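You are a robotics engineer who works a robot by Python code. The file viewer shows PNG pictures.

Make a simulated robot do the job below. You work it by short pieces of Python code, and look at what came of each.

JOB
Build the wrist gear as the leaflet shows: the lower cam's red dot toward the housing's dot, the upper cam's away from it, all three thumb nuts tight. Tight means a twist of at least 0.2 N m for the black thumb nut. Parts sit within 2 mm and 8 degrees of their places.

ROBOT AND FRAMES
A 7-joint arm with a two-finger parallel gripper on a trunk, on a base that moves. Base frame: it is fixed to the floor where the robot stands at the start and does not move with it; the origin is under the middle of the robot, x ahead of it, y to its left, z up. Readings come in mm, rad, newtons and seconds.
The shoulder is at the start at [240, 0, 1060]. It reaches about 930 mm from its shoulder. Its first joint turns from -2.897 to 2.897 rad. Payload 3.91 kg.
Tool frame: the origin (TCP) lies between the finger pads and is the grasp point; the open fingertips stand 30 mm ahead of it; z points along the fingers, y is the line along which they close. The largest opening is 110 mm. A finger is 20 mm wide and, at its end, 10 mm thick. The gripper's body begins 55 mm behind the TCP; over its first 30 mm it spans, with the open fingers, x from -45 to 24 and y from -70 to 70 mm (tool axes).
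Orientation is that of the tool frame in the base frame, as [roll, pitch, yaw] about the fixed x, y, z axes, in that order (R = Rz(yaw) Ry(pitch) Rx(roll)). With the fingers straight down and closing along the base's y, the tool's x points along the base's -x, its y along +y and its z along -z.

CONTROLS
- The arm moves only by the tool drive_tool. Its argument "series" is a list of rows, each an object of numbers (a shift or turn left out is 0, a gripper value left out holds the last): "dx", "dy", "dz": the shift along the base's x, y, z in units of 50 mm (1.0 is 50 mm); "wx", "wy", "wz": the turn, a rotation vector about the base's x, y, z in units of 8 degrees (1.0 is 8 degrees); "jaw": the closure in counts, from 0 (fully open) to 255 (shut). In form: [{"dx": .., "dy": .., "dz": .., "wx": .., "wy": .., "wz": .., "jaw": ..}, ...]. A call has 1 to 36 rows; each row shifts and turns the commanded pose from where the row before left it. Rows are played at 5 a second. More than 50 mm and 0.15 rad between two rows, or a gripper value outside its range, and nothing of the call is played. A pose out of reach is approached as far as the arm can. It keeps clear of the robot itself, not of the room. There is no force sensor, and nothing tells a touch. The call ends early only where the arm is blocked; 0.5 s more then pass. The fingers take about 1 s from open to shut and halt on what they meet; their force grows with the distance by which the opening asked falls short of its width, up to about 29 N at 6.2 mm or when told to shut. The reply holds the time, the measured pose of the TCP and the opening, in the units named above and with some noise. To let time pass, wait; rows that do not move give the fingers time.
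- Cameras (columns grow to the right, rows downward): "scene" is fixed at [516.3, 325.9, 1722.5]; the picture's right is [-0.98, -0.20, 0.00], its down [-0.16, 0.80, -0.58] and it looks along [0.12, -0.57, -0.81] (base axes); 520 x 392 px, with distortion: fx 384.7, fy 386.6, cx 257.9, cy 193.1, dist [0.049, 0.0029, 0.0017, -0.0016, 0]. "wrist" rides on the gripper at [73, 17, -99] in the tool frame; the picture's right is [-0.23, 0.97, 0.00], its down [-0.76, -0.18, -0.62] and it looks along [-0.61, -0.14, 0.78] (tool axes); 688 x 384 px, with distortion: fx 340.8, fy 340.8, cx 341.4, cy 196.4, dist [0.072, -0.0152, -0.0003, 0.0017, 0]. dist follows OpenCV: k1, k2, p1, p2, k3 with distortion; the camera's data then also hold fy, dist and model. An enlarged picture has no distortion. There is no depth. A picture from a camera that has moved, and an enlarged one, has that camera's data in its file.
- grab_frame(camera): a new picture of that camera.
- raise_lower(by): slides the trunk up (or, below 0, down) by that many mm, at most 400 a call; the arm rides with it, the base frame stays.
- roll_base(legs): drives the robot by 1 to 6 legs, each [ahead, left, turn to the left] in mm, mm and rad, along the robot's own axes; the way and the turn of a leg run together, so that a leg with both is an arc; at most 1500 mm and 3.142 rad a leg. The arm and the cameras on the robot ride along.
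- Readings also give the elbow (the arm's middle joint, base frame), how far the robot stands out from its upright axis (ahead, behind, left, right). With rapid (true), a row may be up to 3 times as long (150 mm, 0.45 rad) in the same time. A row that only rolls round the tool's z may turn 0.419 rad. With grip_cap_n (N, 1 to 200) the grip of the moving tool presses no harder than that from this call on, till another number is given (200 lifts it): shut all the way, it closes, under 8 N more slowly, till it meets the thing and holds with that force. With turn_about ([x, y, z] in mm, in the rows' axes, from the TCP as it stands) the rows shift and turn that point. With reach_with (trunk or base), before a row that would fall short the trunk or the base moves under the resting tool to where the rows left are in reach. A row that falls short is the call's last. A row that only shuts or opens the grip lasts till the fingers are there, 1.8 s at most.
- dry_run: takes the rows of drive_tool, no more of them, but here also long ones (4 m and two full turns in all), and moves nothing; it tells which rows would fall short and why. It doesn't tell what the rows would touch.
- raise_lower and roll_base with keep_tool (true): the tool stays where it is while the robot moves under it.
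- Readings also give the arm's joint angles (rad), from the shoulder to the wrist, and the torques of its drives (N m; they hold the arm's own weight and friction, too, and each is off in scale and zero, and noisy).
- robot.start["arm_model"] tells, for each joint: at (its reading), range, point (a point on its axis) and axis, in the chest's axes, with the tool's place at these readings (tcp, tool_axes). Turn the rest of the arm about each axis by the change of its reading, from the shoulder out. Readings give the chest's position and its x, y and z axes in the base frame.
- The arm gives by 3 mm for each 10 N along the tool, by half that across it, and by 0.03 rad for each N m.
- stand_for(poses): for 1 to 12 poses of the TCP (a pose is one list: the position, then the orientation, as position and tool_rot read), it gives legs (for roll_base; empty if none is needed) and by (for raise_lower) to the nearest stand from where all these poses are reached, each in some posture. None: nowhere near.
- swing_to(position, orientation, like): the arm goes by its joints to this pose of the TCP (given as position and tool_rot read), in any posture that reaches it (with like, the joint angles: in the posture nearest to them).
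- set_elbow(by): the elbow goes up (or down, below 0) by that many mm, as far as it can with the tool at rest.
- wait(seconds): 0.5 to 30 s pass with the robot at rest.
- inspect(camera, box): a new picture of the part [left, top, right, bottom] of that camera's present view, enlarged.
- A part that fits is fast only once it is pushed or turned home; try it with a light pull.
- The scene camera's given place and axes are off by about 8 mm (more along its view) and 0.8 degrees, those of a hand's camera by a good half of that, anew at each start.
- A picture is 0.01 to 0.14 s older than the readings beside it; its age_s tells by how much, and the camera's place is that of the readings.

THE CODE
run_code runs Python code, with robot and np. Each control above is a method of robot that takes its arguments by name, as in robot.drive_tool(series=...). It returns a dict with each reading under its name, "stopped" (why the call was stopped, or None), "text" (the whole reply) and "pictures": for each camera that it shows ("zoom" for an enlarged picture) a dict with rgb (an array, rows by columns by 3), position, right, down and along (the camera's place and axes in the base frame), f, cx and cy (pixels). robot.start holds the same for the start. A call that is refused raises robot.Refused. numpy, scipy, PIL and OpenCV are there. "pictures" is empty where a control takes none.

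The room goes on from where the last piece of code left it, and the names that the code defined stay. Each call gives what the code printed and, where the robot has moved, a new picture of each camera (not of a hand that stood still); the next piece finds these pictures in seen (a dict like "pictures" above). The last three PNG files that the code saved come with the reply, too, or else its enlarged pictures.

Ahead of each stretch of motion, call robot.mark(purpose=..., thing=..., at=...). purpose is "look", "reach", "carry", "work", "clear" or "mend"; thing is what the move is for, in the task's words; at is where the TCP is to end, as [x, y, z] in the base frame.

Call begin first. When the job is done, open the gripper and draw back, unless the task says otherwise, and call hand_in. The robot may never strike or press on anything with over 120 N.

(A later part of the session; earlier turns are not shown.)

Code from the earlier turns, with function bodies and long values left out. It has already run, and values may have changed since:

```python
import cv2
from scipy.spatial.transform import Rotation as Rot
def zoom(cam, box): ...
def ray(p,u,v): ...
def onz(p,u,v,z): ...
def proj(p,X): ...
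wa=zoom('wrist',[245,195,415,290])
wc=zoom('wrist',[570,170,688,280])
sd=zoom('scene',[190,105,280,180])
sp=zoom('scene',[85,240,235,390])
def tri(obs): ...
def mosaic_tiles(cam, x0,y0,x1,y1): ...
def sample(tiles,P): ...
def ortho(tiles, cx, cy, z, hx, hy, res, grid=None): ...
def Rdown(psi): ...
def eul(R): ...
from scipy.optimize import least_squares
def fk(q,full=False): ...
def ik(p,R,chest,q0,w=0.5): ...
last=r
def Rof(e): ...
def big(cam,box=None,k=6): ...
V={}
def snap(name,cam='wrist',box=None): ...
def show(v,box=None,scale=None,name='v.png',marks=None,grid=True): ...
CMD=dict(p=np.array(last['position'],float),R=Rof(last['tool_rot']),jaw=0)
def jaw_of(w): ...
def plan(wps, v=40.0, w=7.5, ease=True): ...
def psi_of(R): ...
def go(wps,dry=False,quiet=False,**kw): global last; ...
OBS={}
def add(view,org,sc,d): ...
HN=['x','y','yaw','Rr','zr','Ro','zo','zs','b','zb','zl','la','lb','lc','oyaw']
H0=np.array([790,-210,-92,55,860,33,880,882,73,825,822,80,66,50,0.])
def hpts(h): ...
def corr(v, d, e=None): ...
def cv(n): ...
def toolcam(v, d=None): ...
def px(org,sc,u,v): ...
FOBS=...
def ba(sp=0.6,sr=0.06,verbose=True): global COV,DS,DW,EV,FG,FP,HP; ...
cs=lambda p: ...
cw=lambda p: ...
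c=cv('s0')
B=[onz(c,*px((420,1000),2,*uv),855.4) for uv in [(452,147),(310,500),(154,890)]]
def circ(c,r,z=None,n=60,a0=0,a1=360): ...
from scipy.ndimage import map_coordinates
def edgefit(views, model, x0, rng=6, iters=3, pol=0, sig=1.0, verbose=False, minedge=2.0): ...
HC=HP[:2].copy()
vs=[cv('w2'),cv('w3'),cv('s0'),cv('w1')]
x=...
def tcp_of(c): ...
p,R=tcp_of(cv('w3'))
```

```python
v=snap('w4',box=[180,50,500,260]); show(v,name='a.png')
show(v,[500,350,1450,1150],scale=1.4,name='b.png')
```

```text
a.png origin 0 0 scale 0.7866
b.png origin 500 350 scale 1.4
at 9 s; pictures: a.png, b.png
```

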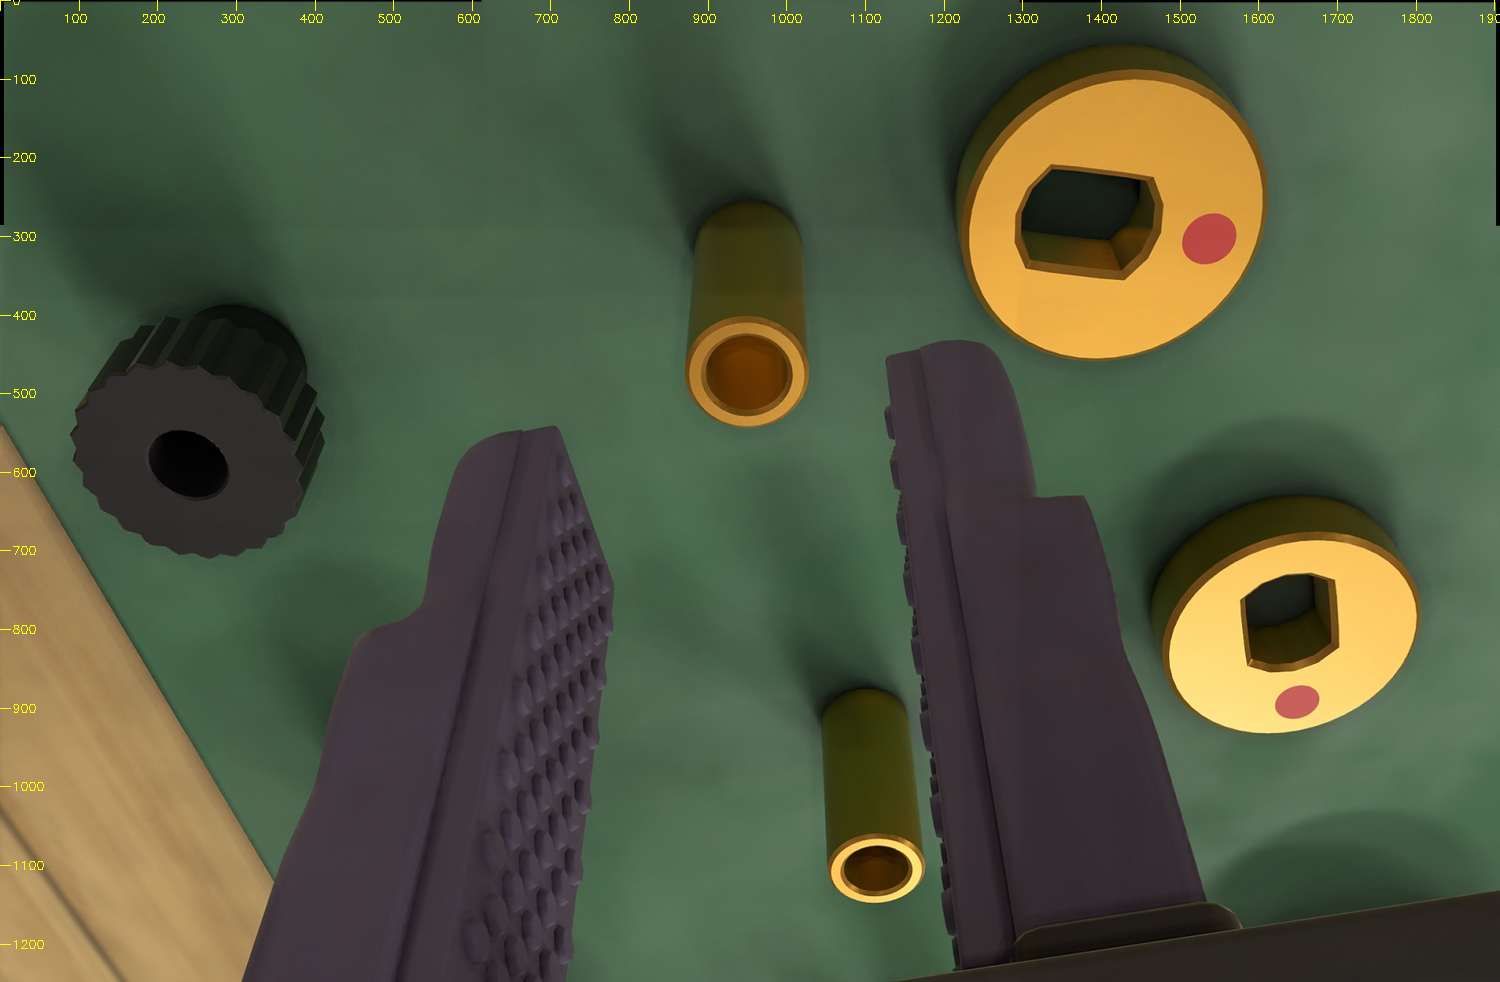

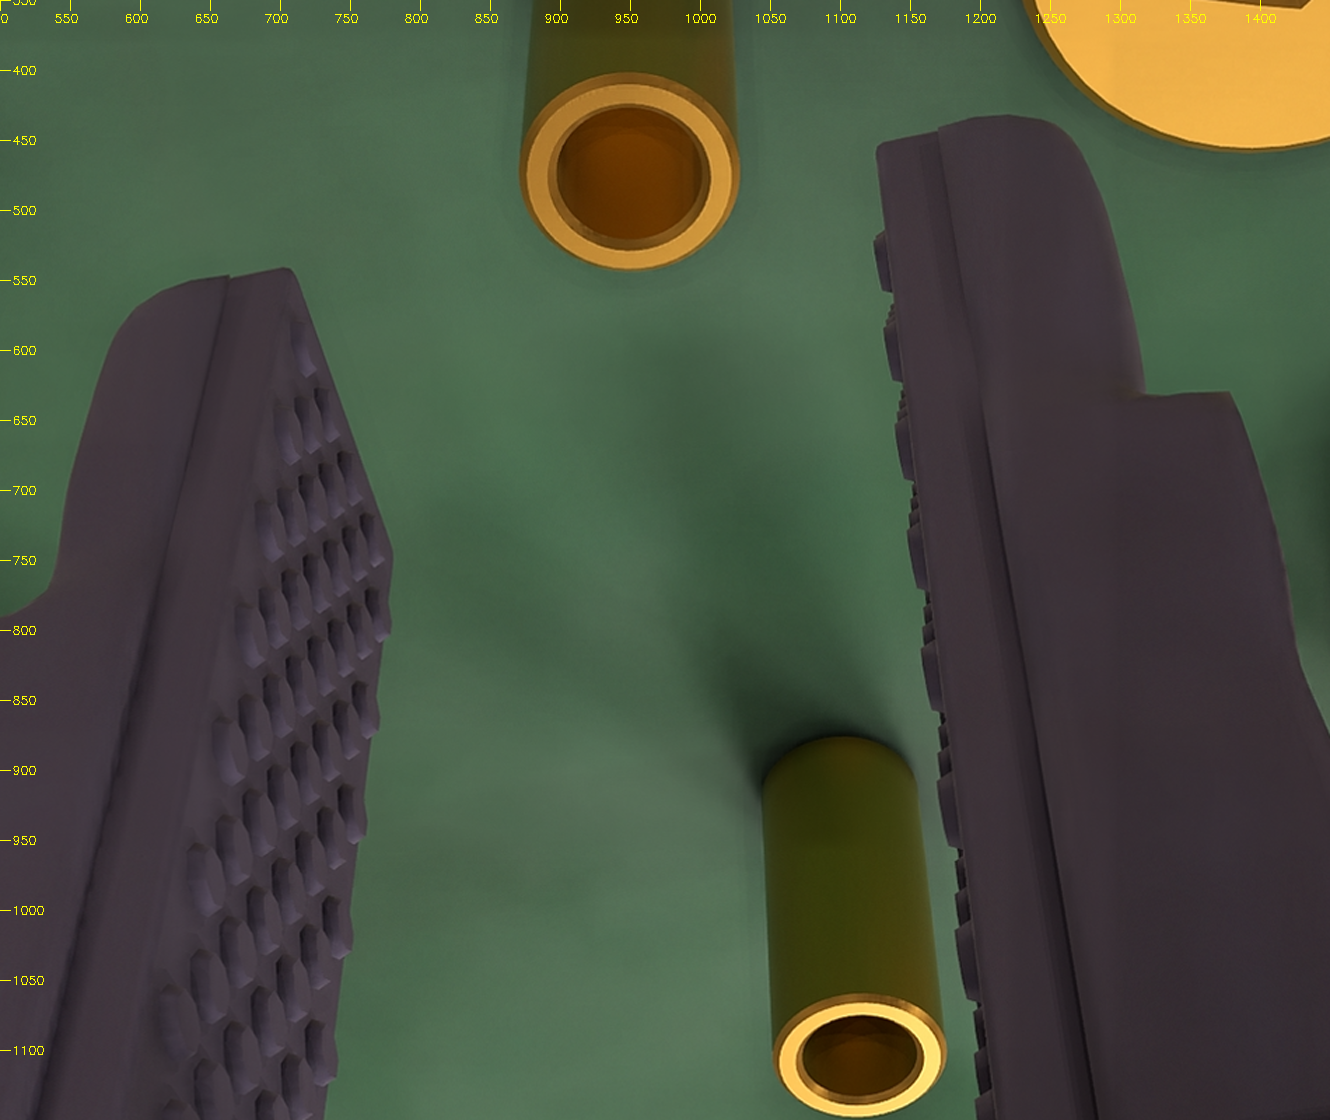

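```python
add('w4',(500,350),1.4,dict(b1=(630,167),b2=(860,1056)))
add('w4',(0,0),0.7866,dict(n1=(188.5,465),dA=(1209,239),dB=(1297,702)))
add('s0',(420,1000),2,dict(b1=(452,147),b2=(310,500),n1=(153,89),dA=(699,271),dB=(619,616)))
FOBS+=[('w4',(10,-1),px((500,350),1.4,292,266)),('w4',(-10,-1),px((500,350),1.4,394,550)),('w4',(10,1),px((500,350),1.4,875,144))]
ba()
p,R=tcp_of(cv('w4')); print('tcp',p,psi_of(R),np.degrees(Rot.from_matrix(R@Rdown(psi_of(R)).T).as_rotvec()),'reading',V['w4']['tcp'])
c=cv('w4'); b=FP['b1']
def cyl_arc(c,ctr,r,z,near=True,half=70,n=40):
    a=np.degrees(np.arctan2(*(c['position'][:2]-np.array(ctr[:2]))[::-1]))+(0 if near else 180)
    return circ(ctr,r,z,n,a-half,a+half)
x=edgefit([c],lambda x,i:(cyl_arc(c,x[:2],x[2],b[2]-.4,False,90),cyl_arc(c,x[:2],x[2]+1,b[2]-.4,False,90)),[b[0],b[1],6.2],rng=8,verbose=True)
y=edgefit([c],lambda y,i:(cyl_arc(c,x[:2],x[2],y[0]),cyl_arc(c,x[:2],x[2]+1,y[0])),[825],rng=10,verbose=True,minedge=1)
show(V['w4'],[800,200,1100,600],scale=2.5,name='a.png',marks=[proj(c,circ(x,x[2],b[2]-.4)),proj(c,circ(x,4.2,b[2]-.4)),proj(c,circ(x,x[2],y[0]))])
```

```text
w3 rms px 1.32 worst sh 3.0 [ 0.05  0.99  0.65 -0.01 -0.   -0.05]
w2 rms px 0.62 worst sh 1.8 [ 0.08 -0.07 -0.95  0.03  0.01 -0.01]
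s0 rms px 0.34 worst r4 0.9 
w1 rms px 0.69 worst r0 1.9 [-0.02 -0.68  0.2  -0.03 -0.03  0.01]
w4 rms px 0.04 worst b2 0.1 [-0.13 -0.14  0.04 -0.    0.    0.  ]
finger w3 10 -1 [-1.6 -0.1]
finger w3 -10 -1 [0.6 0.8]
finger w3 10 1 [ 0.3 -0. ]
finger w3 -10 1 [ 0.2 -6.2]
finger w4 10 -1 [ 0.7 -0.7]
finger w4 -10 -1 [1.4 4.4]
finger w4 10 1 [-0.9  0.2]
{'x': 777.59, 'y': -211.62, 'yaw': -91.23, 'Rr': 54.99, 'zr': 889.7, 'Ro': 33.01, 'zo': 910.04, 'zs': 912.94, 'b': 71.91, 'zb': 837.97, 'zl': 834.6, 'la': 82.76, 'lb': 68.89, 'lc': 49.9, 'oyaw': -0.01}
sd [0.39 0.47 0.08 0.04 0.69 0.05 0.68 0.69 0.09 0.74 0.73 0.12 0.12 0.08 0.07]
DW [ 1.534 -2.719 -8.345 -0.314 -0.182 -0.058] [0.2  0.2  0.53 0.06 0.07 0.07]
DS [-2.288  1.956  7.375  0.562  0.629 -1.025] FG [0.706 9.751]
{'b1': [791.7, -22.1, 856.1], 'b2': [793.3, 53.0, 856.6], 'dA': [740.5, -15.1, 836.3], 'dB': [733.7, 55.6, 836.3], 'n1': [856.5, -23.2, 851.0]}
tcp [792.646 -19.524 903.179] 88.97893388913322 [ 0.022 -0.046 -0.   ] reading [793.2 -19.5 903.1]
fit [792.04 -21.21   6.02] n 40 med px 0.12
fit [823.01] n 29 med px 1.09
a.png origin 800 200 scale 2.5
at 9 s; pictures: a.png
```

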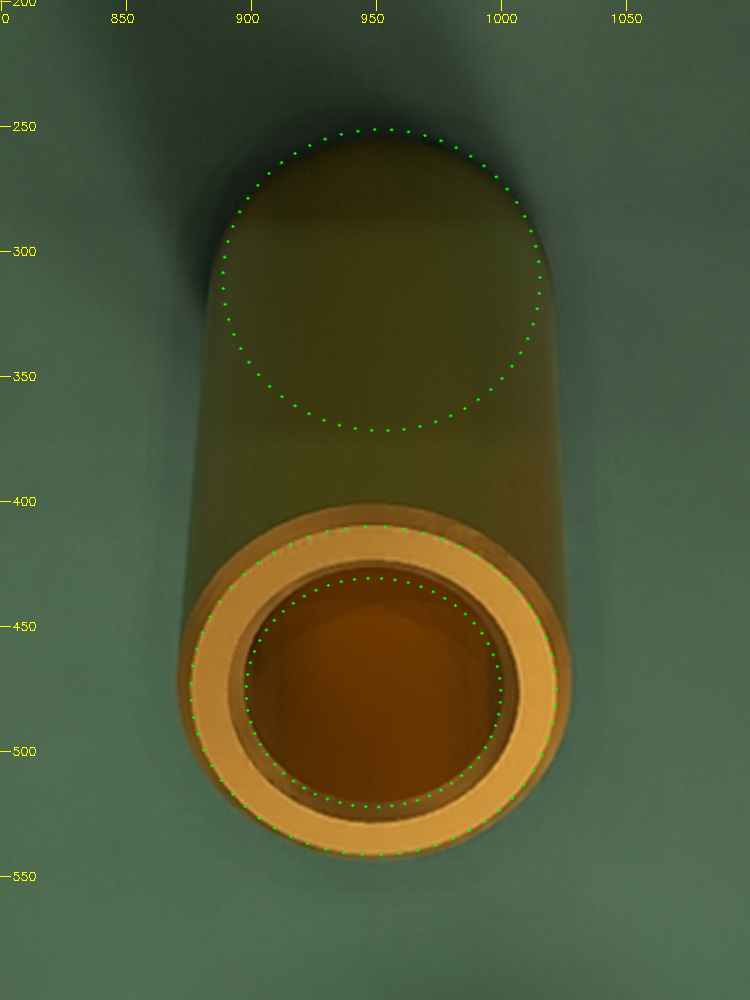

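```python
def refine(n,k,r,z,pol=-1,rng=6,fixr=False,verbose=True):
    c=cv(n); p=onz(c,*OBS[n][k],z)
    m=(lambda x,i:(circ(x,r,z),circ(x,r+1,z))) if fixr else (lambda x,i:(circ(x,x[2],z),circ(x,x[2]+1,z)))
    x=edgefit([c],m,[p[0],p[1]]+([] if fixr else [r]),rng=rng,pol=pol,verbose=verbose,iters=4)
    new=proj(c,[x[0],x[1],z]); 
    if verbose: print(n,k,'moved',(new-OBS[n][k]).round(1))
    OBS[n][k]=new; return x
OBS['w4']['b1']=np.array([949.,475.]); OBS['w4']['b2']=px((500,350),1.4,860,1058)
refine('w4','b1',4.8,856,1,4); refine('w4','b2',4.8,856,1,4)
refine('s0','b1',4.6,856,1,3); refine('s0','b2',4.6,856,1,3)
gp=lambda D:D[...,1]
for n in ('w4','s0'):
    for k in ('dA','dB'): refine(n,k,3,836,gp,5)
    refine(n,'n1',4.3,851,1,5)
FOBS=[f for f in FOBS if not (f[0]=='w3' and f[1]==(-10,1))]
ba()
p,R=tcp_of(cv('w4')); print('tcp',p,psi_of(R))
```

```text
fit [791.99 -21.38   4.81] n 60 med px 0.02
w4 b1 moved [-0.1  2. ]
fit [793.54  54.02   4.79] n 60 med px 0.12
w4 b2 moved [-0.3  1.8]
fit [792.   -22.05   4.48] n 60 med px 0.25
s0 b1 moved [-0.7  0.1]
fit [793.55  53.01   4.44] n 60 med px 0.24
s0 b2 moved [-0.4  0.5]
fit [740.45 -15.     2.98] n 60 med px 0.00
w4 dA moved [-0.2 -0.5]
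fit [733.7   55.82   2.98] n 60 med px 0.03
w4 dB moved [-0.4 -0.2]
fit [856.5  -23.35   4.35] n 58 med px 0.24
w4 n1 moved [-1.  -1.6]
fit [740.48 -15.25   2.92] n 60 med px 0.02
s0 dA moved [0.1 0.1]
fit [733.91  55.62   2.93] n 60 med px 0.01
s0 dB moved [-0.3  0.2]
fit [856.57 -23.26   4.38] n 60 med px 0.25
s0 n1 moved [-0.  -0.2]
w3 rms px 1.31 worst sh 2.9 [ 0.12  0.85  0.63 -0.01 -0.01 -0.04]
w2 rms px 0.62 worst sh 1.8 [ 0.04 -0.11 -0.97  0.03  0.01 -0.  ]
s0 rms px 0.34 worst o0 0.9 
w1 rms px 0.69 worst r0 1.9 [-0.23 -0.49  0.15 -0.03 -0.02  0.03]
w4 rms px 0.13 worst dB 0.2 [ 0.03 -0.17  0.12 -0.   -0.01 -0.01]
finger w3 10 -1 [-0.8  0.8]
finger w3 -10 -1 [ 0.1 -1.2]
finger w3 10 1 [ 0.5 -1.2]
finger w4 10 -1 [ 0.8 -0.3]
finger w4 -10 -1 [0.7 1.7]
finger w4 10 1 [-0.3 -0.2]
{'x': 777.69, 'y': -211.67, 'yaw': -91.3, 'Rr': 54.99, 'zr': 889.79, 'Ro': 33.0, 'zo': 910.13, 'zs': 913.02, 'b': 71.9, 'zb': 838.04, 'zl': 834.72, 'la': 82.77, 'lb': 68.9, 'lc': 49.9, 'oyaw': -0.01}
sd [0.4  0.46 0.08 0.04 0.7  0.05 0.69 0.7  0.09 0.75 0.74 0.12 0.12 0.08 0.07]
DW [ 1.612 -2.55  -8.368 -0.302 -0.22   0.013] [0.2  0.21 0.55 0.06 0.07 0.07]
DS [-3.115  1.943  7.278  0.56   0.672 -0.978] FG [0.743 9.609]
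{'b1': [792.1, -21.8, 857.0], 'b2': [793.7, 53.2, 857.0], 'dA': [740.7, -15.1, 836.6], 'dB': [734.1, 55.7, 836.5], 'n1': [856.8, -23.4, 851.1]}
tcp [792.839 -19.561 903.262] 88.97037302843158
at 9 s; pictures: none, as the robot has not moved
```

```python
ZF=HP[4]-27.42; HC=HP[:2].copy(); HY=HP[2]
def sync(n):
    p,R=tcp_of(cv(n)); print('true',p.round(2),'psi %.2f'%psi_of(R),'tilt',np.degrees(Rot.from_matrix(R@Rdown(psi_of(R)).T).as_rotvec())[:2].round(2),'true-cmd',(p-CMD['p']).round(2)); CMD['p']=p.copy()
sync('w4')
r=go([dict(p=[792.1,-21.8,872],v=12,open=24)])
v=snap('w5',box=[180,50,500,260]); show(v,name='a.png')
```

```text
true [792.84 -19.56 903.26] psi 88.97 tilt [ 0.02 -0.05] true-cmd [1.24 1.84 3.26]
t 9.7 rows 3 cmd [792.1 -21.8 872. ] psi 89.00 meas-cmd [-1.9 -1.1 -0.4] rot err [-0.12 -0.09 -0.04] width 24.1
  q [-1.494, 1.646, 1.562, 2.091, 1.503, 1.539, 0.991] tau [1.39, 14.86, -10.62, -1.29, -0.09, 0.09, 0.0] chest [310.2, -205.2, 1058.1]
a.png origin 0 0 scale 0.7866
at 10 s; pictures: scene, wrist, a.png
```

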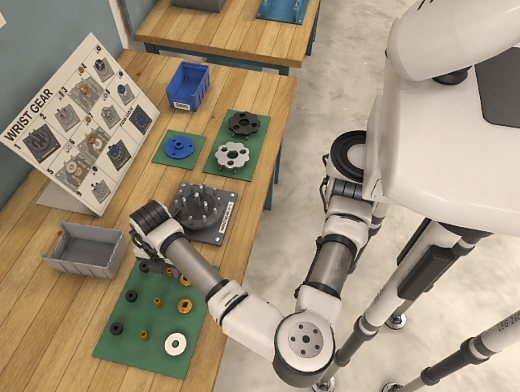

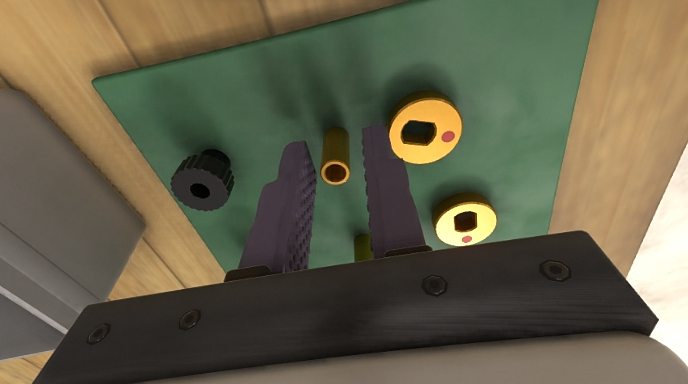

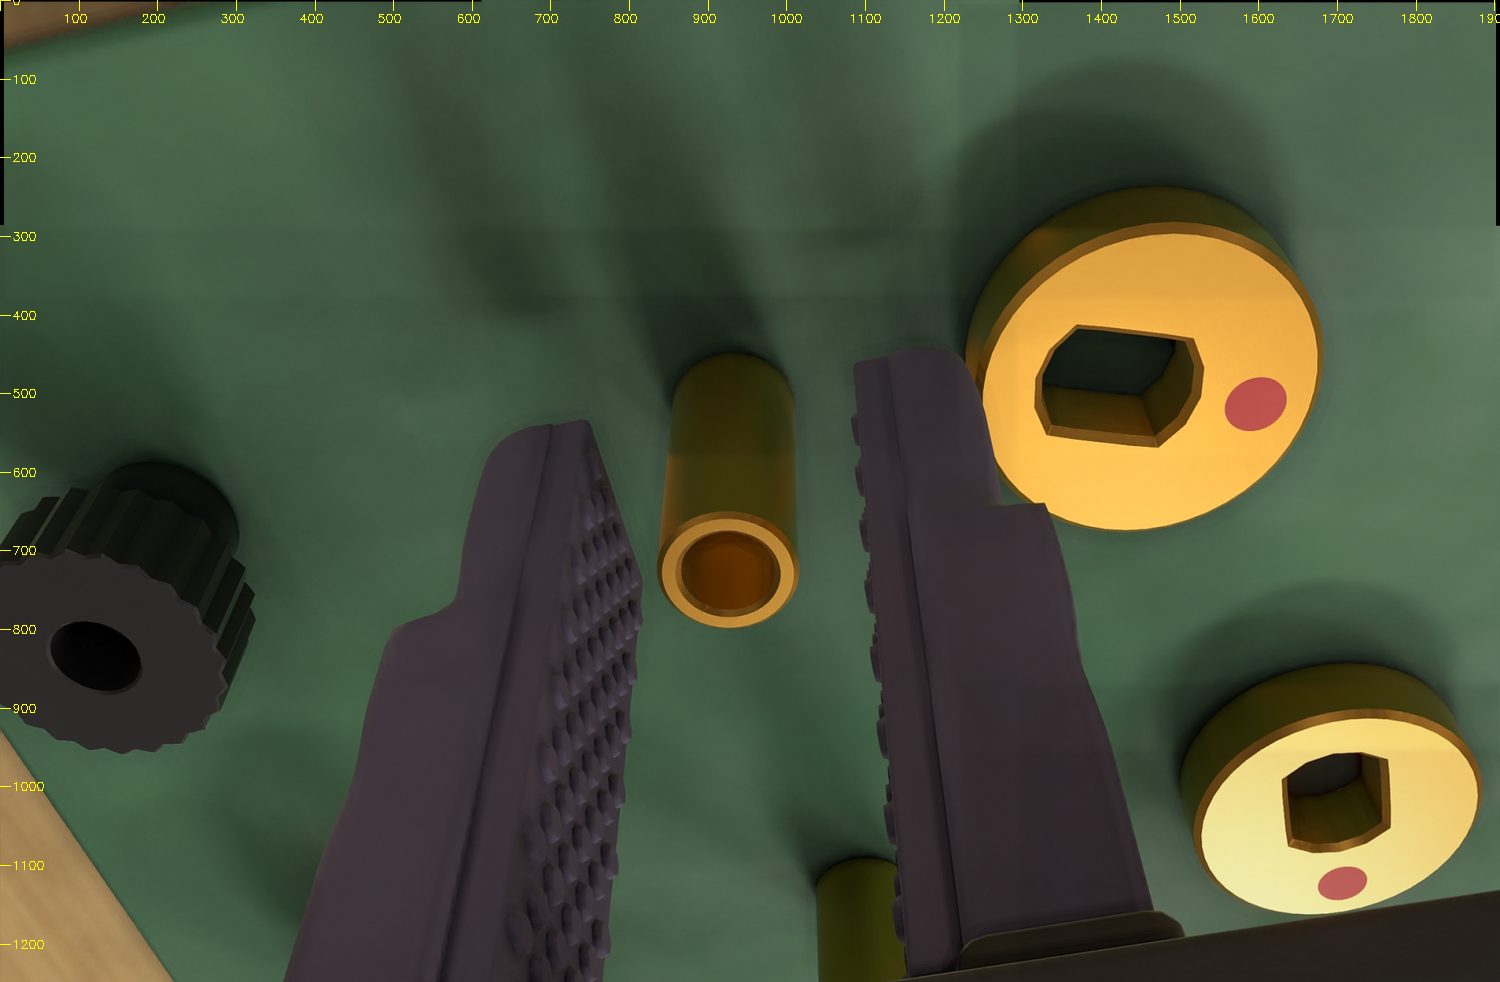

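```python
add('w5',(0,0),0.7866,dict(b1=(728,574),n1=(96,656),dA=(1255,404),dB=(1342,883)))
refine('w5','b1',4.8,857,1,5); refine('w5','dA',3,836.5,gp,5); refine('w5','dB',3,836.5,gp,5); refine('w5','n1',4.35,851,1,5)
ba(verbose=False); print(EV['w5'],DW,HP[:5],FP)
p,R=tcp_of(cv('w5')); print(p, p-CMD['p'], 'bush in tool',R.T@(FP['b1']-p))
c=cv('w5'); b=FP['b1']
x=edgefit([c],lambda x,i:(cyl_arc(c,b,x[0],b[2]-.5,False,110),cyl_arc(c,b,x[0]+1,b[2]-.5,False,110)),[6.5],rng=4,verbose=True)
y=edgefit([c],lambda y,i:(cyl_arc(c,b,6.5,y[0]),cyl_arc(c,b,7.5,y[0])),[826.5],rng=10,verbose=True,minedge=.5,pol=lambda D:D[...,2])
show(V['w5'],[780,400,1080,850],scale=2.4,name='a.png',marks=[proj(c,circ(b,6.5,b[2]-.5)),proj(c,circ(b,4.3,b[2]-.5)),proj(c,circ(b,6.5,y[0]))])
```

```text
fit [791.99 -20.86   4.78] n 60 med px 0.00
w5 b1 moved [-0.7  0.2]
fit [740.55 -14.14   2.98] n 60 med px 0.02
w5 dA moved [0.3 0. ]
fit [733.94  56.8    2.98] n 60 med px 0.01
w5 dB moved [0.2 0.1]
fit [856.72 -22.47   4.36] n 60 med px 0.24
w5 n1 moved [-1.   0.3]
[ 0.034 -0.457  0.014 -0.019 -0.012  0.003] [ 1.609 -2.546 -8.396 -0.301 -0.218  0.009] [ 777.697 -211.554  -91.296   54.994  889.715] {'b1': array([791.993, -21.498, 857.194]), 'b2': array([793.624,  53.466, 857.192]), 'dA': array([740.651, -14.808, 836.745]), 'dB': array([734.039,  55.955, 836.725]), 'n1': array([856.655, -23.091, 851.227])}
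[790.424 -22.546 872.62 ] [-1.676 -0.746  0.62 ] bush in tool [-1.04  -1.515 15.433]
fit [6.45] n 35 med px 0.46
fit [826.65] n 40 med px 0.50
a.png origin 780 400 scale 2.4
at 10 s; pictures: a.png
```

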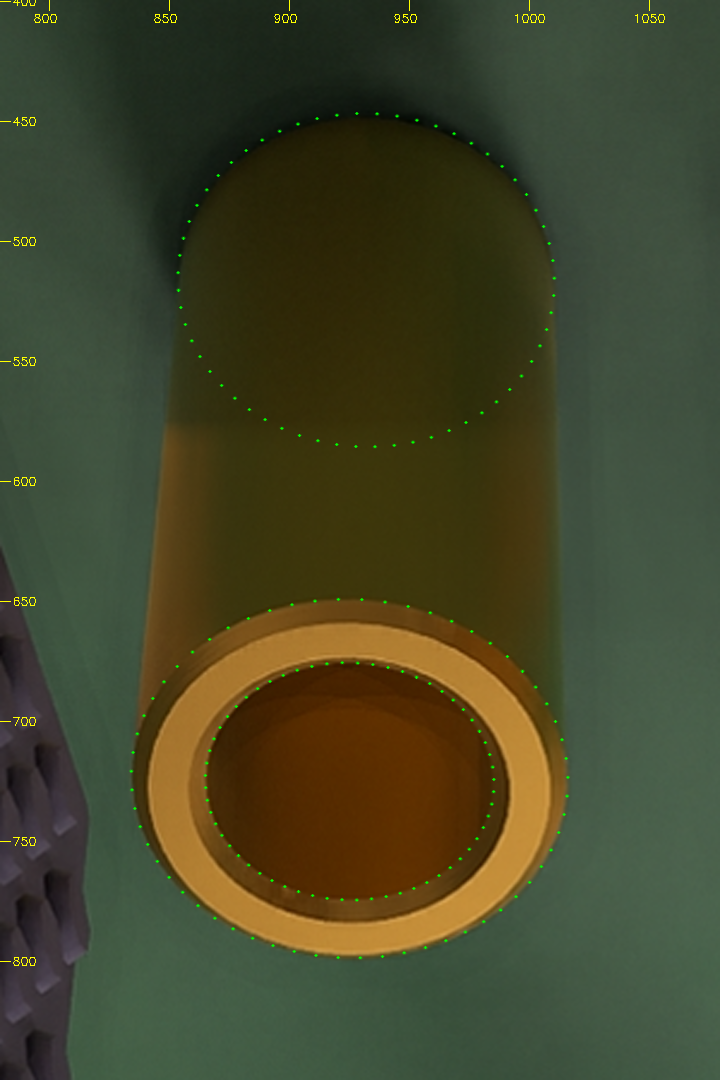

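```python
sync('w5')
r=go([dict(p=[792.0,-21.5,872.6]),dict(open=0)])
v=snap('w6',box=[180,50,500,260]); show(v,name='a.png')
for n in ('w1','w2','w3','w4','w5'):
    p,R=tcp_of(cv(n)); pf,Rf=fk(V[n]['q']); print(n,(p-pf).round(2),np.degrees(Rot.from_matrix(R@Rf.T).as_rotvec()).round(2))
```

```text
true [790.42 -22.55 872.62] psi 89.01 tilt [ 0.13 -0.14] true-cmd [-1.68 -0.75  0.62]
t 10.6 rows 2 cmd [792.  -21.5 872.6] psi 89.00 meas-cmd [ 0.8 -0.5 -1.5] rot err [-0.12 -0.09 -0.04] width 11.6
  q [-1.491, 1.646, 1.562, 2.084, 1.503, 1.539, 0.993] tau [1.17, 14.52, -10.24, -1.26, -0.09, 0.03, 0.06] chest [310.2, -205.2, 1058.1]
a.png origin 0 0 scale 0.7866
w1 [ 307.32 -203.5  1060.1 ] [-0.03  0.01 -0.18]
w2 [ 308.92 -205.41 1058.52] [ 0.08 -0.04 -0.13]
w3 [ 309.76 -205.38 1058.62] [ 0.06  0.01 -0.11]
w4 [ 309.77 -204.87 1058.5 ] [0.07 0.06 0.04]
w5 [ 309.61 -204.83 1058.51] [ 0.11  0.02 -0.04]
at 11 s; pictures: scene, wrist, a.png
```

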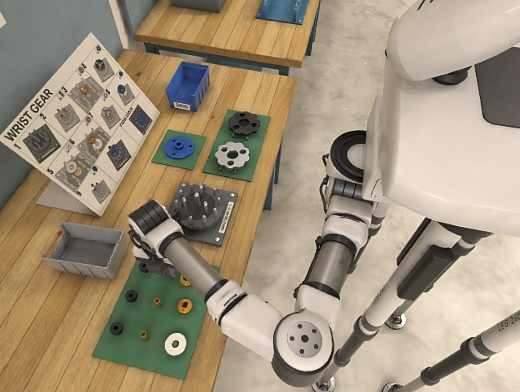

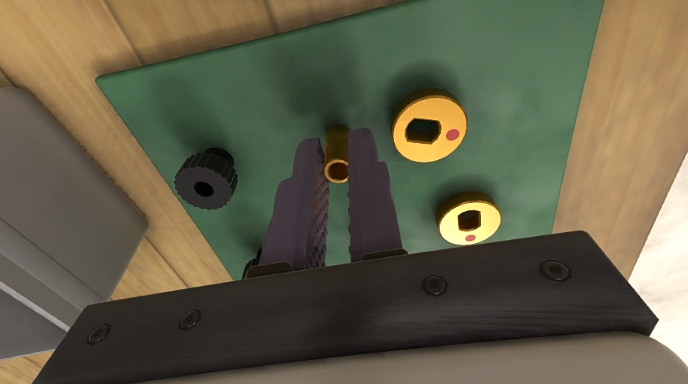

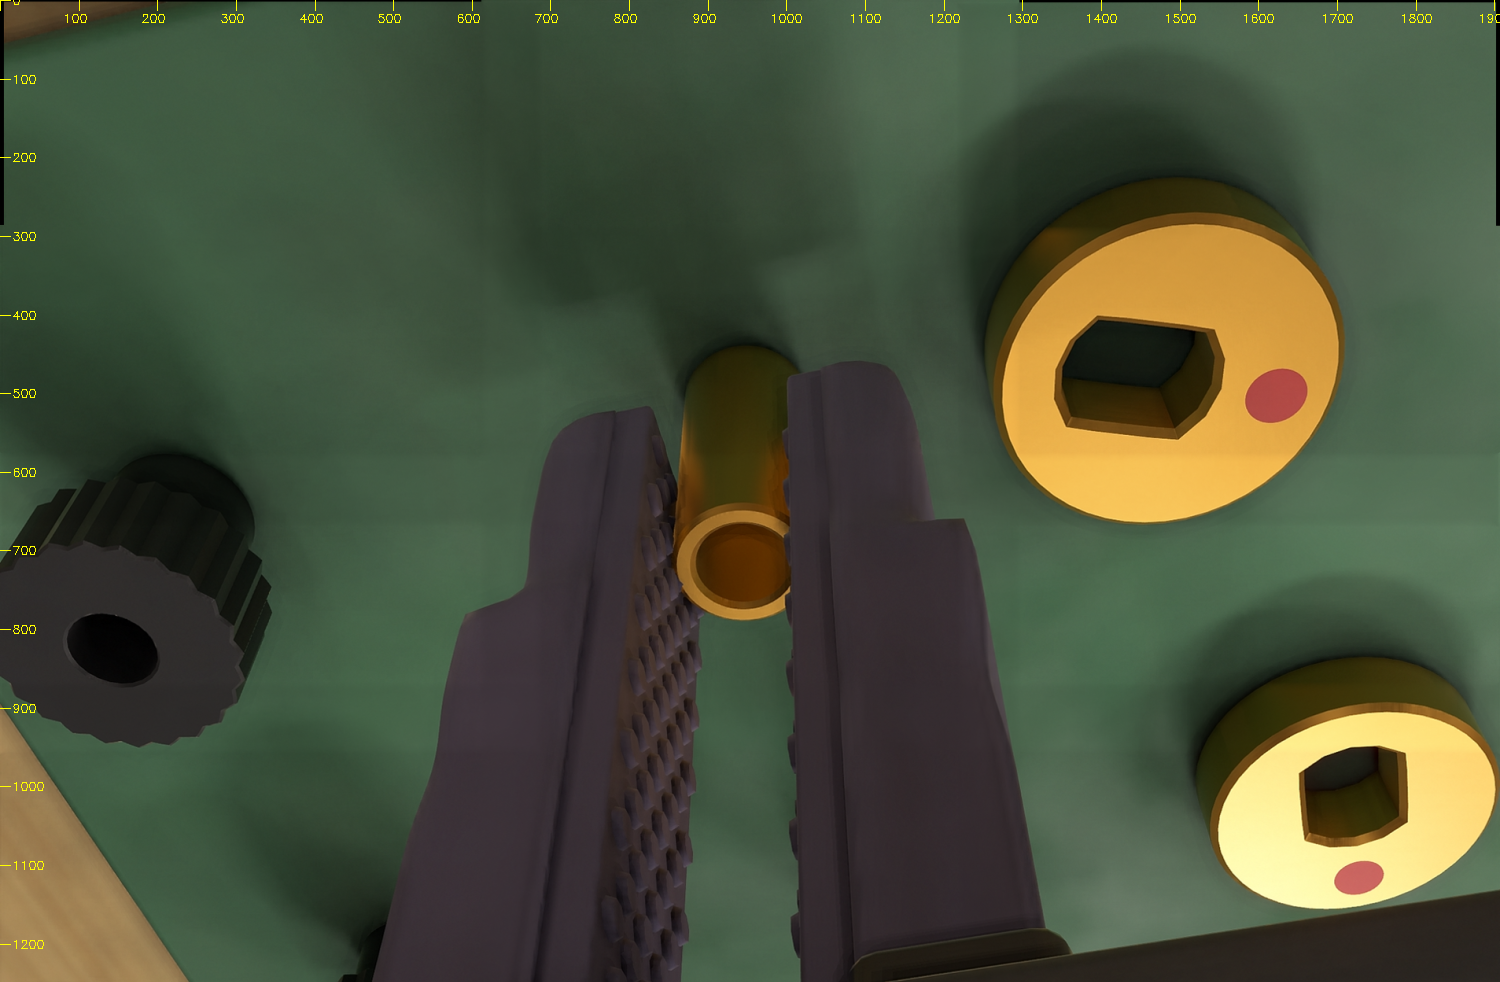

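```python
add('w6',(0,0),0.7866,dict(n1=(112,650),dA=(1276,395),dB=(1359,878)))
refine('w6','dA',3,836.5,gp,5,verbose=False); refine('w6','dB',3,836.5,gp,5,verbose=False); refine('w6','n1',4.35,851,1,5,verbose=False)
ba(verbose=False); ZF=HP[4]-27.42; HC=HP[:2].copy(); HY=HP[2]
sync('w6')
CH=np.array([309.7,-205.0,1058.5])
def fkw(q=None):
    p,R=fk(np.array(last['joint angles'] if q is None else q)); return p+CH,R
print('fk',fkw()[0])
def held_bush(n,x0=(0,0,15.4),draw='a.png'):
    t=toolcam(V[n])
    def m(x,i,e=0):
        return circ(x,4.8,x[2],50,100,420)[8:-8],circ(x,5.8,x[2],50,100,420)[8:-8]
    x=edgefit([t],lambda x,i:(circ(x,4.8,x0[2],60,150,400),circ(x,5.8,x0[2],60,150,400)),x0[:2],rng=6,pol=1,verbose=True)
    y=edgefit([t],lambda y,i:(circ(y,6.5,x0[2]+30.5,40,-80,40),circ(y,7.5,x0[2]+30.5,40,-80,40)),x,rng=6,verbose=True,minedge=.5,pol=lambda D:D[...,2])
    if draw:
        u=proj(t,[0,0,30]); show(V[n],[u[0]-150,u[1]-250,u[0]+150,u[1]+250],scale=2.2,name=draw,marks=[proj(t,circ(x,4.8,x0[2])),proj(t,circ(y,6.5,x0[2]+30.5))])
    return x,y
print(held_bush('w6'))
O=[hpts(HP)['o%d'%k] for k in range(3)]; print(O)
robot.mark(purpose='carry', thing='first brass bush', at=[O[0][0],O[0][1],ZF+46.4])
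r=go([dict(p=[792,-21.5,892],v=20),dict(p=[789,-70,945]),dict(p=[783,-160,975]),dict(p=[O[0][0],O[0][1]+12,973]),dict(p=[O[0][0],O[0][1],961.5],v=12)])
print('fk-cmd',fkw()[0]-CMD['p'])
v=snap('w7',box=[180,0,500,260]); show(v,name='b.png')
```

```text
true [792.33 -21.93 872.87] psi 88.98 tilt [ 0.13 -0.14] true-cmd [ 0.33 -0.43  0.27]
fk [792.38  -21.661 872.794]
fit [-0.46  0.05] n 60 med px 0.24
fit [-0.38  0.2 ] n 31 med px 0.46
a.png origin 794 356 scale 2.2
(array([-0.463,  0.046]), array([-0.381,  0.204]))
[array([ 776.936, -244.484,  910.018]), array([ 806.64 , -195.627,  910.018]), array([ 749.476, -194.331,  910.018])]
t 13.2 rows 10 cmd [ 776.94 -244.48  961.5 ] psi 89.00 meas-cmd [-1.3  1.3  0.3] rot err [-0.12 -0.09 -0.04] width 11.5
  q [-1.059, 1.857, 1.389, 2.224, 1.237, 1.536, 0.403] tau [0.82, 12.26, -9.7, -3.34, -0.16, 0.13, 0.07] chest [310.1, -205.1, 1058.1]
fk-cmd [-2.03   0.803 -0.81 ]
b.png origin 0 0 scale 0.7157
at 13 s; pictures: scene, wrist, a.png, b.png
```

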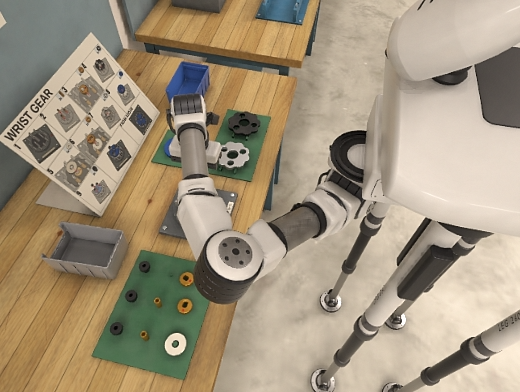

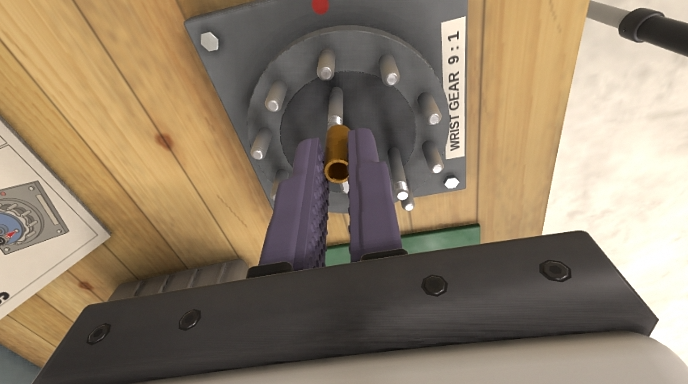

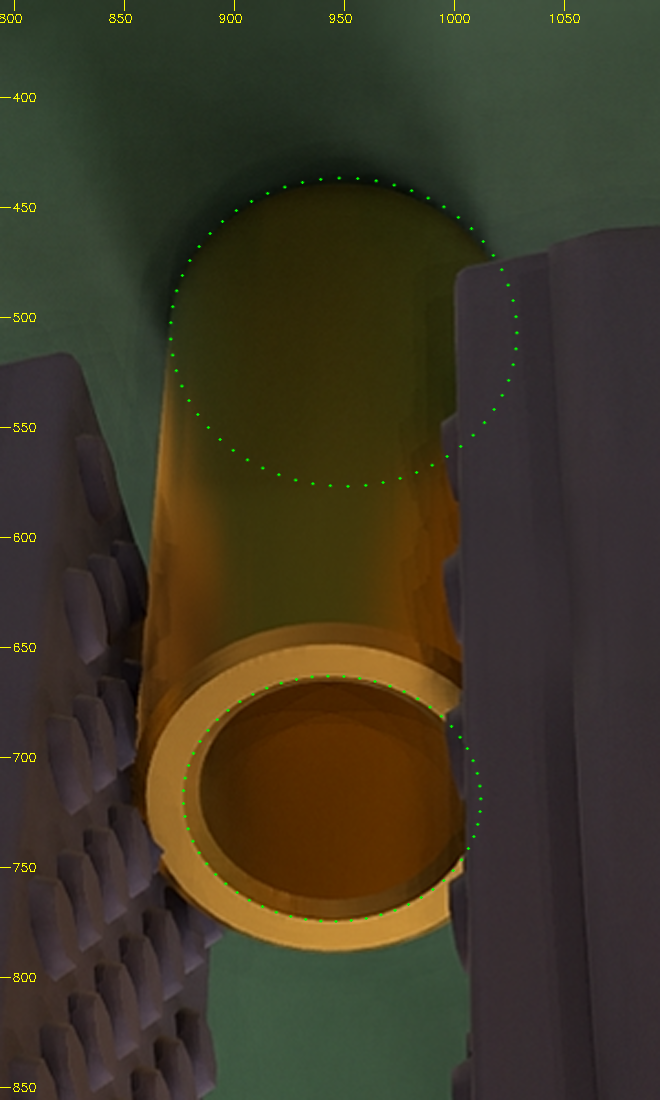

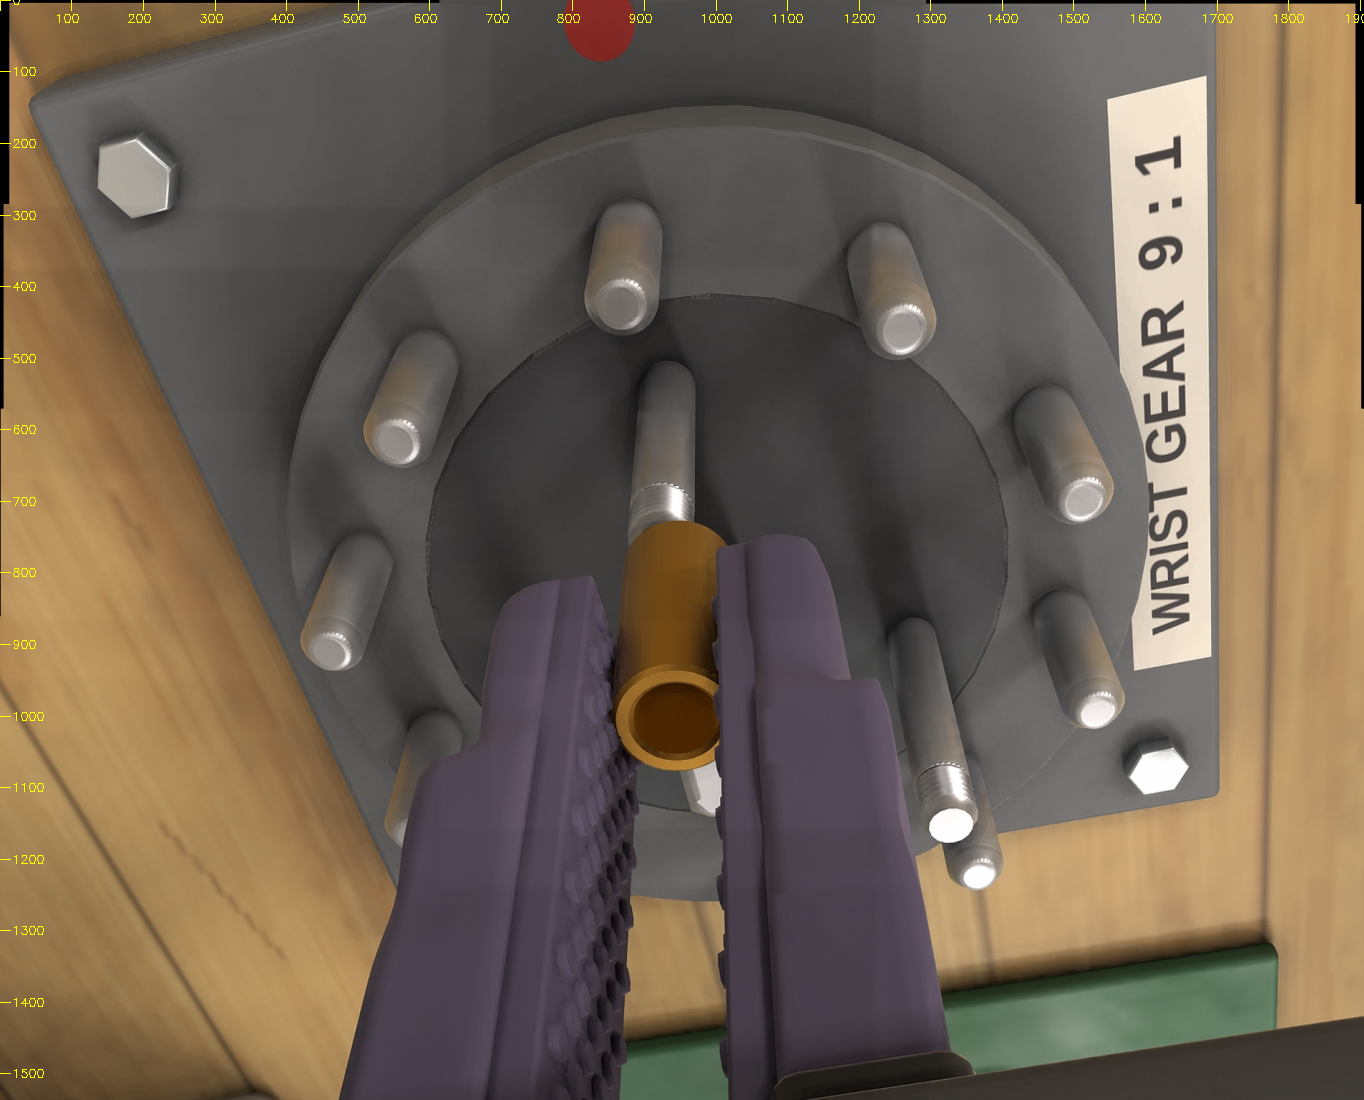

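```python
add('w7',(0,0),0.7157,dict(r0=(621,304),r1=(395,443),r2=(330,654),r6=(979,875),r7=(1098,712),r8=(1083,501),r9=(903,329),o2=(951,825),bpm=(134,177),bmp=(1158,769),l0=(1206,76),l1=(1107,99),l2=(1211,657),l3=(1134,671)))
ba(); ZF=HP[4]-27.42; HC=HP[:2].copy(); HY=HP[2]
p,R=tcp_of(cv('w7')); print(p,fkw()[0],p-CMD['p'])
print(held_bush('w7'))
print('stud in tool',R.T@(hpts(HP)['o0']-p))
```

```text
w3 rms px 1.26 worst sh 2.8 [ 0.07  1.46  0.48 -0.02 -0.02 -0.06]
w2 rms px 0.68 worst sh 1.8 [ 0.14  0.41 -1.18  0.02 -0.   -0.02]
s0 rms px 0.37 worst o0 0.9 
w1 rms px 0.68 worst r0 1.8 [-0.11 -0.39 -0.03 -0.05 -0.02  0.02]
w4 rms px 0.21 worst dB 0.5 [-0.06  0.43  0.26  0.03  0.01 -0.02]
w5 rms px 0.11 worst n1 0.1 [-0.03 -0.11  0.06 -0.01 -0.01 -0.01]
w6 rms px 0.12 worst dB 0.2 [ 0.23 -0.4  -0.21 -0.02 -0.02  0.01]
w7 rms px 0.99 worst r2 2.3 [-0.28 -1.32  0.44 -0.    0.06  0.07]
finger w3 10 -1 [-0.9  0.6]
finger w3 -10 -1 [-0.  -1.2]
finger w3 10 1 [-0.  -0.9]
finger w4 10 -1 [ 0.7 -0.4]
finger w4 -10 -1 [0.5 1.8]
finger w4 10 1 [-0.1 -0.2]
{'x': 777.66, 'y': -211.16, 'yaw': -91.29, 'Rr': 55.0, 'zr': 889.72, 'Ro': 32.99, 'zo': 910.05, 'zs': 912.95, 'b': 71.89, 'zb': 837.7, 'zl': 834.62, 'la': 82.74, 'lb': 68.85, 'lc': 49.92, 'oyaw': -0.01}
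sd [0.31 0.42 0.08 0.04 0.63 0.05 0.62 0.64 0.07 0.67 0.66 0.1  0.09 0.06 0.07]
DW [ 1.445 -2.476 -8.49  -0.279 -0.157  0.01 ] [0.18 0.18 0.54 0.05 0.06 0.06]
DS [-3.144  1.594  7.04   0.516  0.669 -0.998] FG [0.763 9.621]
{'b1': [791.9, -21.1, 857.2], 'b2': [793.5, 53.8, 857.3], 'dA': [740.5, -14.4, 836.8], 'dB': [733.9, 56.3, 836.9], 'n1': [856.6, -22.7, 851.2]}
[ 774.921 -243.685  960.733] [ 774.906 -243.681  960.69 ] [-2.015  0.798 -0.767]
fit [-0.46  0.06] n 50 med px 0.17
fit [-0.52  0.11] n 38 med px 0.36
a.png origin 794 644 scale 2.2
(array([-0.459,  0.056]), array([-0.523,  0.108]))
stud in tool [ 0.453 -1.86  50.689]
at 13 s; pictures: a.png
```

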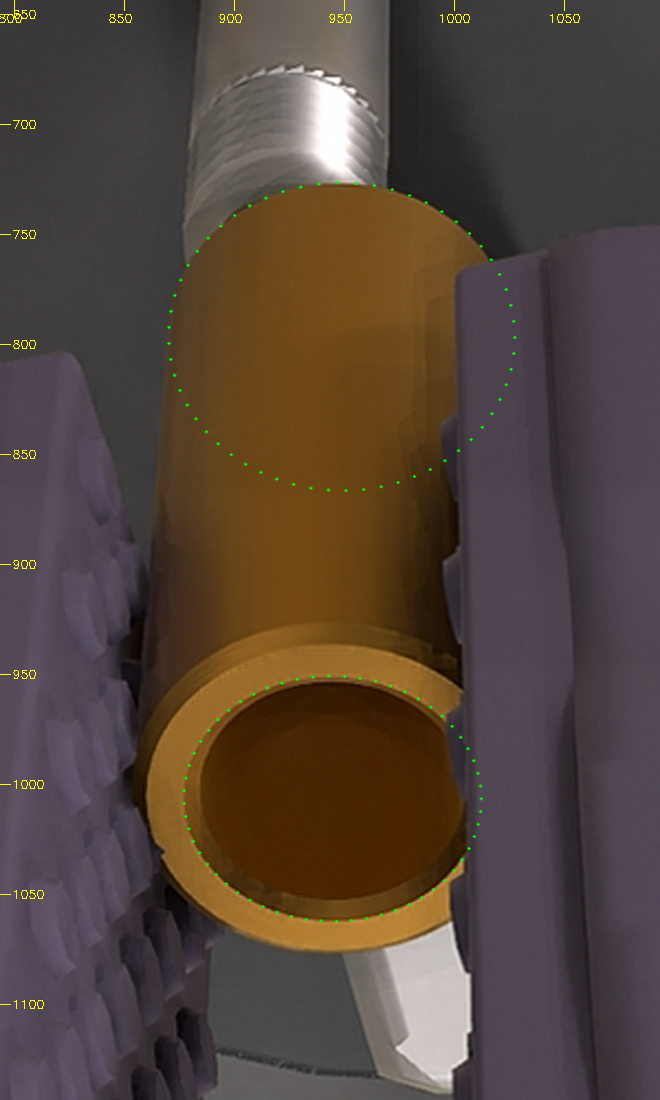

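```python
def st(sync_=False):
    p,R=fkw(); print('  fk',p.round(2),'psi %.2f'%psi_of(R),'fk-cmd',(p-CMD['p']).round(2),'tilt',np.degrees(Rot.from_matrix(R@Rdown(psi_of(R)).T).as_rotvec())[:2].round(2))
    if sync_: CMD['p']=p.copy()
    return p,R
sync('w7')
O=[hpts(HP)['o%d'%k] for k in range(3)]
tg=O[0]-R@np.array([-.5,.1,46.4]); print(tg)
r=go([dict(p=[tg[0],tg[1],959]),dict(p=[tg[0],tg[1],947],v=4)]); st()
z=zoom('wrist',[280,80,394,190])
```

```text
true [ 774.92 -243.69  960.73] psi 88.94 tilt [ 0.04 -0.15] true-cmd [-2.01  0.8  -0.77]
[ 776.875 -244.672  956.449]
t 14.2 rows 4 cmd [ 776.87 -244.67  947.  ] psi 89.00 meas-cmd [ 1.3 -0.2 -0.4] rot err [-0.17 -0.03  0.01] width 11.5
  q [-1.052, 1.84, 1.422, 2.225, 1.267, 1.518, 0.403] tau [0.0, 12.82, -9.23, -3.89, 0.45, 0.57, 0.06] chest [310.0, -205.4, 1058.1]
  fk [ 777.97 -244.05  947.36] psi 88.97 fk-cmd [1.09 0.62 0.36] tilt [-0.25 -0.05]
at 14 s; pictures: scene, wrist, 241_zoom.png
```

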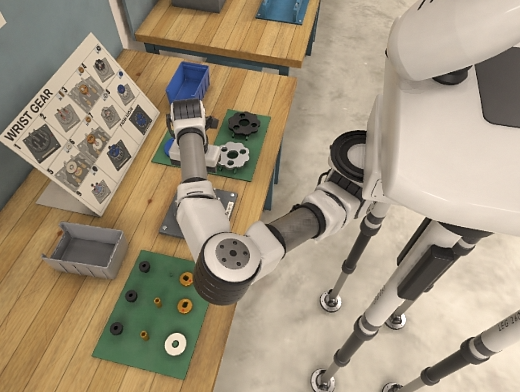

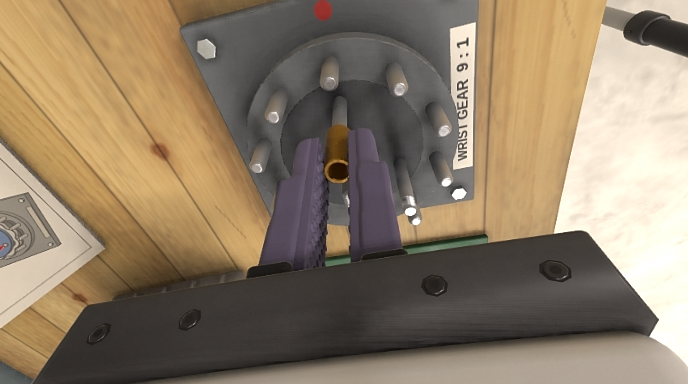

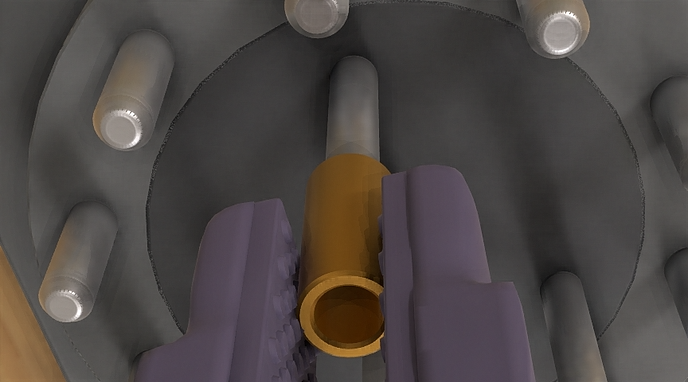

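```python
st(True)
r=go([dict(p=[tg[0],tg[1],940],v=8),dict(p=[tg[0],tg[1],914],v=10),dict(p=[tg[0],tg[1],ZF+46.2],v=4)]); st()
z=zoom('wrist',[280,100,394,210])
```

```text
fk [ 777.97 -244.05  947.36] psi 88.97 fk-cmd [1.09 0.62 0.36] tilt [-0.25 -0.05]
t 15.7 rows 6 cmd [ 776.87 -244.67  908.5 ] psi 89.00 meas-cmd [ 0.2 -0.9 -0.3] rot err [ 0.11 -0.21  0.01] width 11.5
  q [-1.038, 1.803, 1.517, 2.255, 1.36, 1.466, 0.375] tau [1.56, 11.92, -7.94, -1.27, -0.84, 0.08, 0.03] chest [310.1, -205.1, 1058.2]
  fk [ 776.66 -244.98  907.88] psi 89.05 fk-cmd [-0.22 -0.31 -0.62] tilt [ 0.09 -0.18]
at 16 s; pictures: scene, wrist, 244_zoom.png
```

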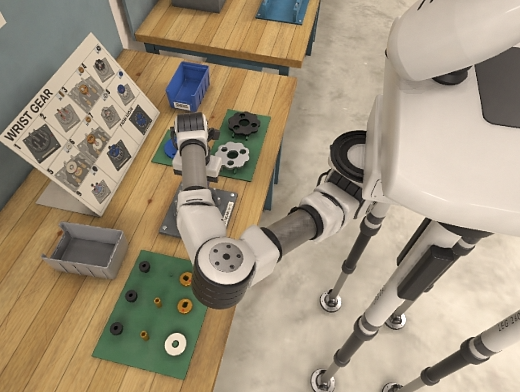

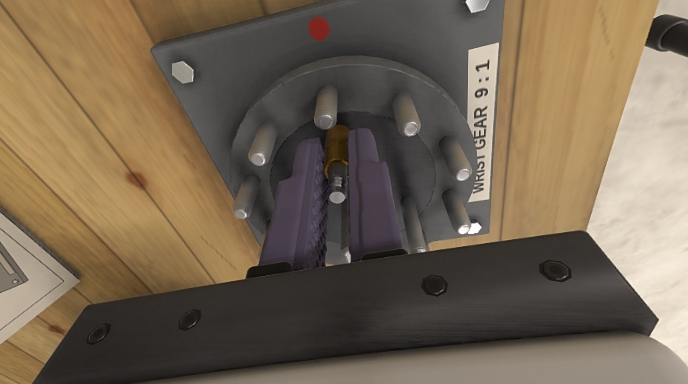

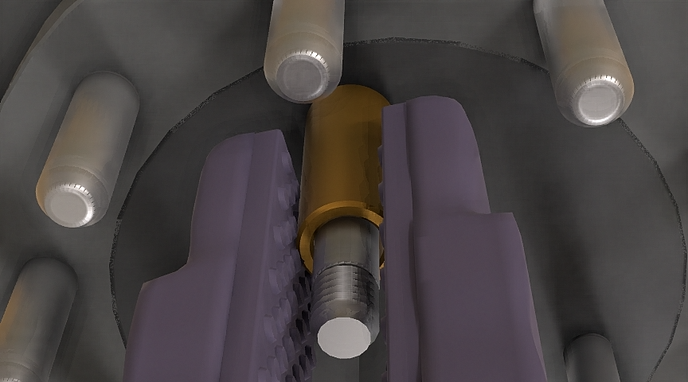

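```python
p,R=st(True)
robot.mark(purpose='clear', thing='first brass bush', at=[p[0],p[1],958])
r=go([dict(open=24),dict(p=[p[0],p[1],925],v=20),dict(p=[p[0],p[1],958])],quiet=True)
b2=FP['b2']
robot.mark(purpose='reach', thing='second brass bush', at=[b2[0],b2[1],872.6])
r=go([dict(p=[783,-150,962],psi=70),dict(p=[b2[0],b2[1]-20,925],psi=32),dict(p=[b2[0],b2[1],900],psi=28.7),dict(p=[b2[0],b2[1],872.6],v=12)]); st()
v=snap('w8',box=[280,80,394,210]); show(v,name='a.png')
```

```text
fk [ 776.66 -244.98  907.88] psi 89.05 fk-cmd [-0.22 -0.31 -0.62] tilt [ 0.09 -0.18]
t 20.2 rows 13 cmd [793.53  53.84 872.6 ] psi 28.70 meas-cmd [-0.2  1.2 -1.8] rot err [-0.05 -0.22  0.1 ] width 23.5
  q [-1.569, 1.552, 1.513, 1.946, 1.567, 1.627, 2.26] tau [1.04, 15.05, -10.66, -0.6, -0.03, -0.03, -0.02] chest [310.1, -205.2, 1058.1]
  fk [793.55  55.19 870.73] psi 28.94 fk-cmd [ 0.02  1.34 -1.87] tilt [-0.1  -0.24]
a.png origin 0 0 scale 1.4212
at 20 s; pictures: scene, wrist, a.png
```

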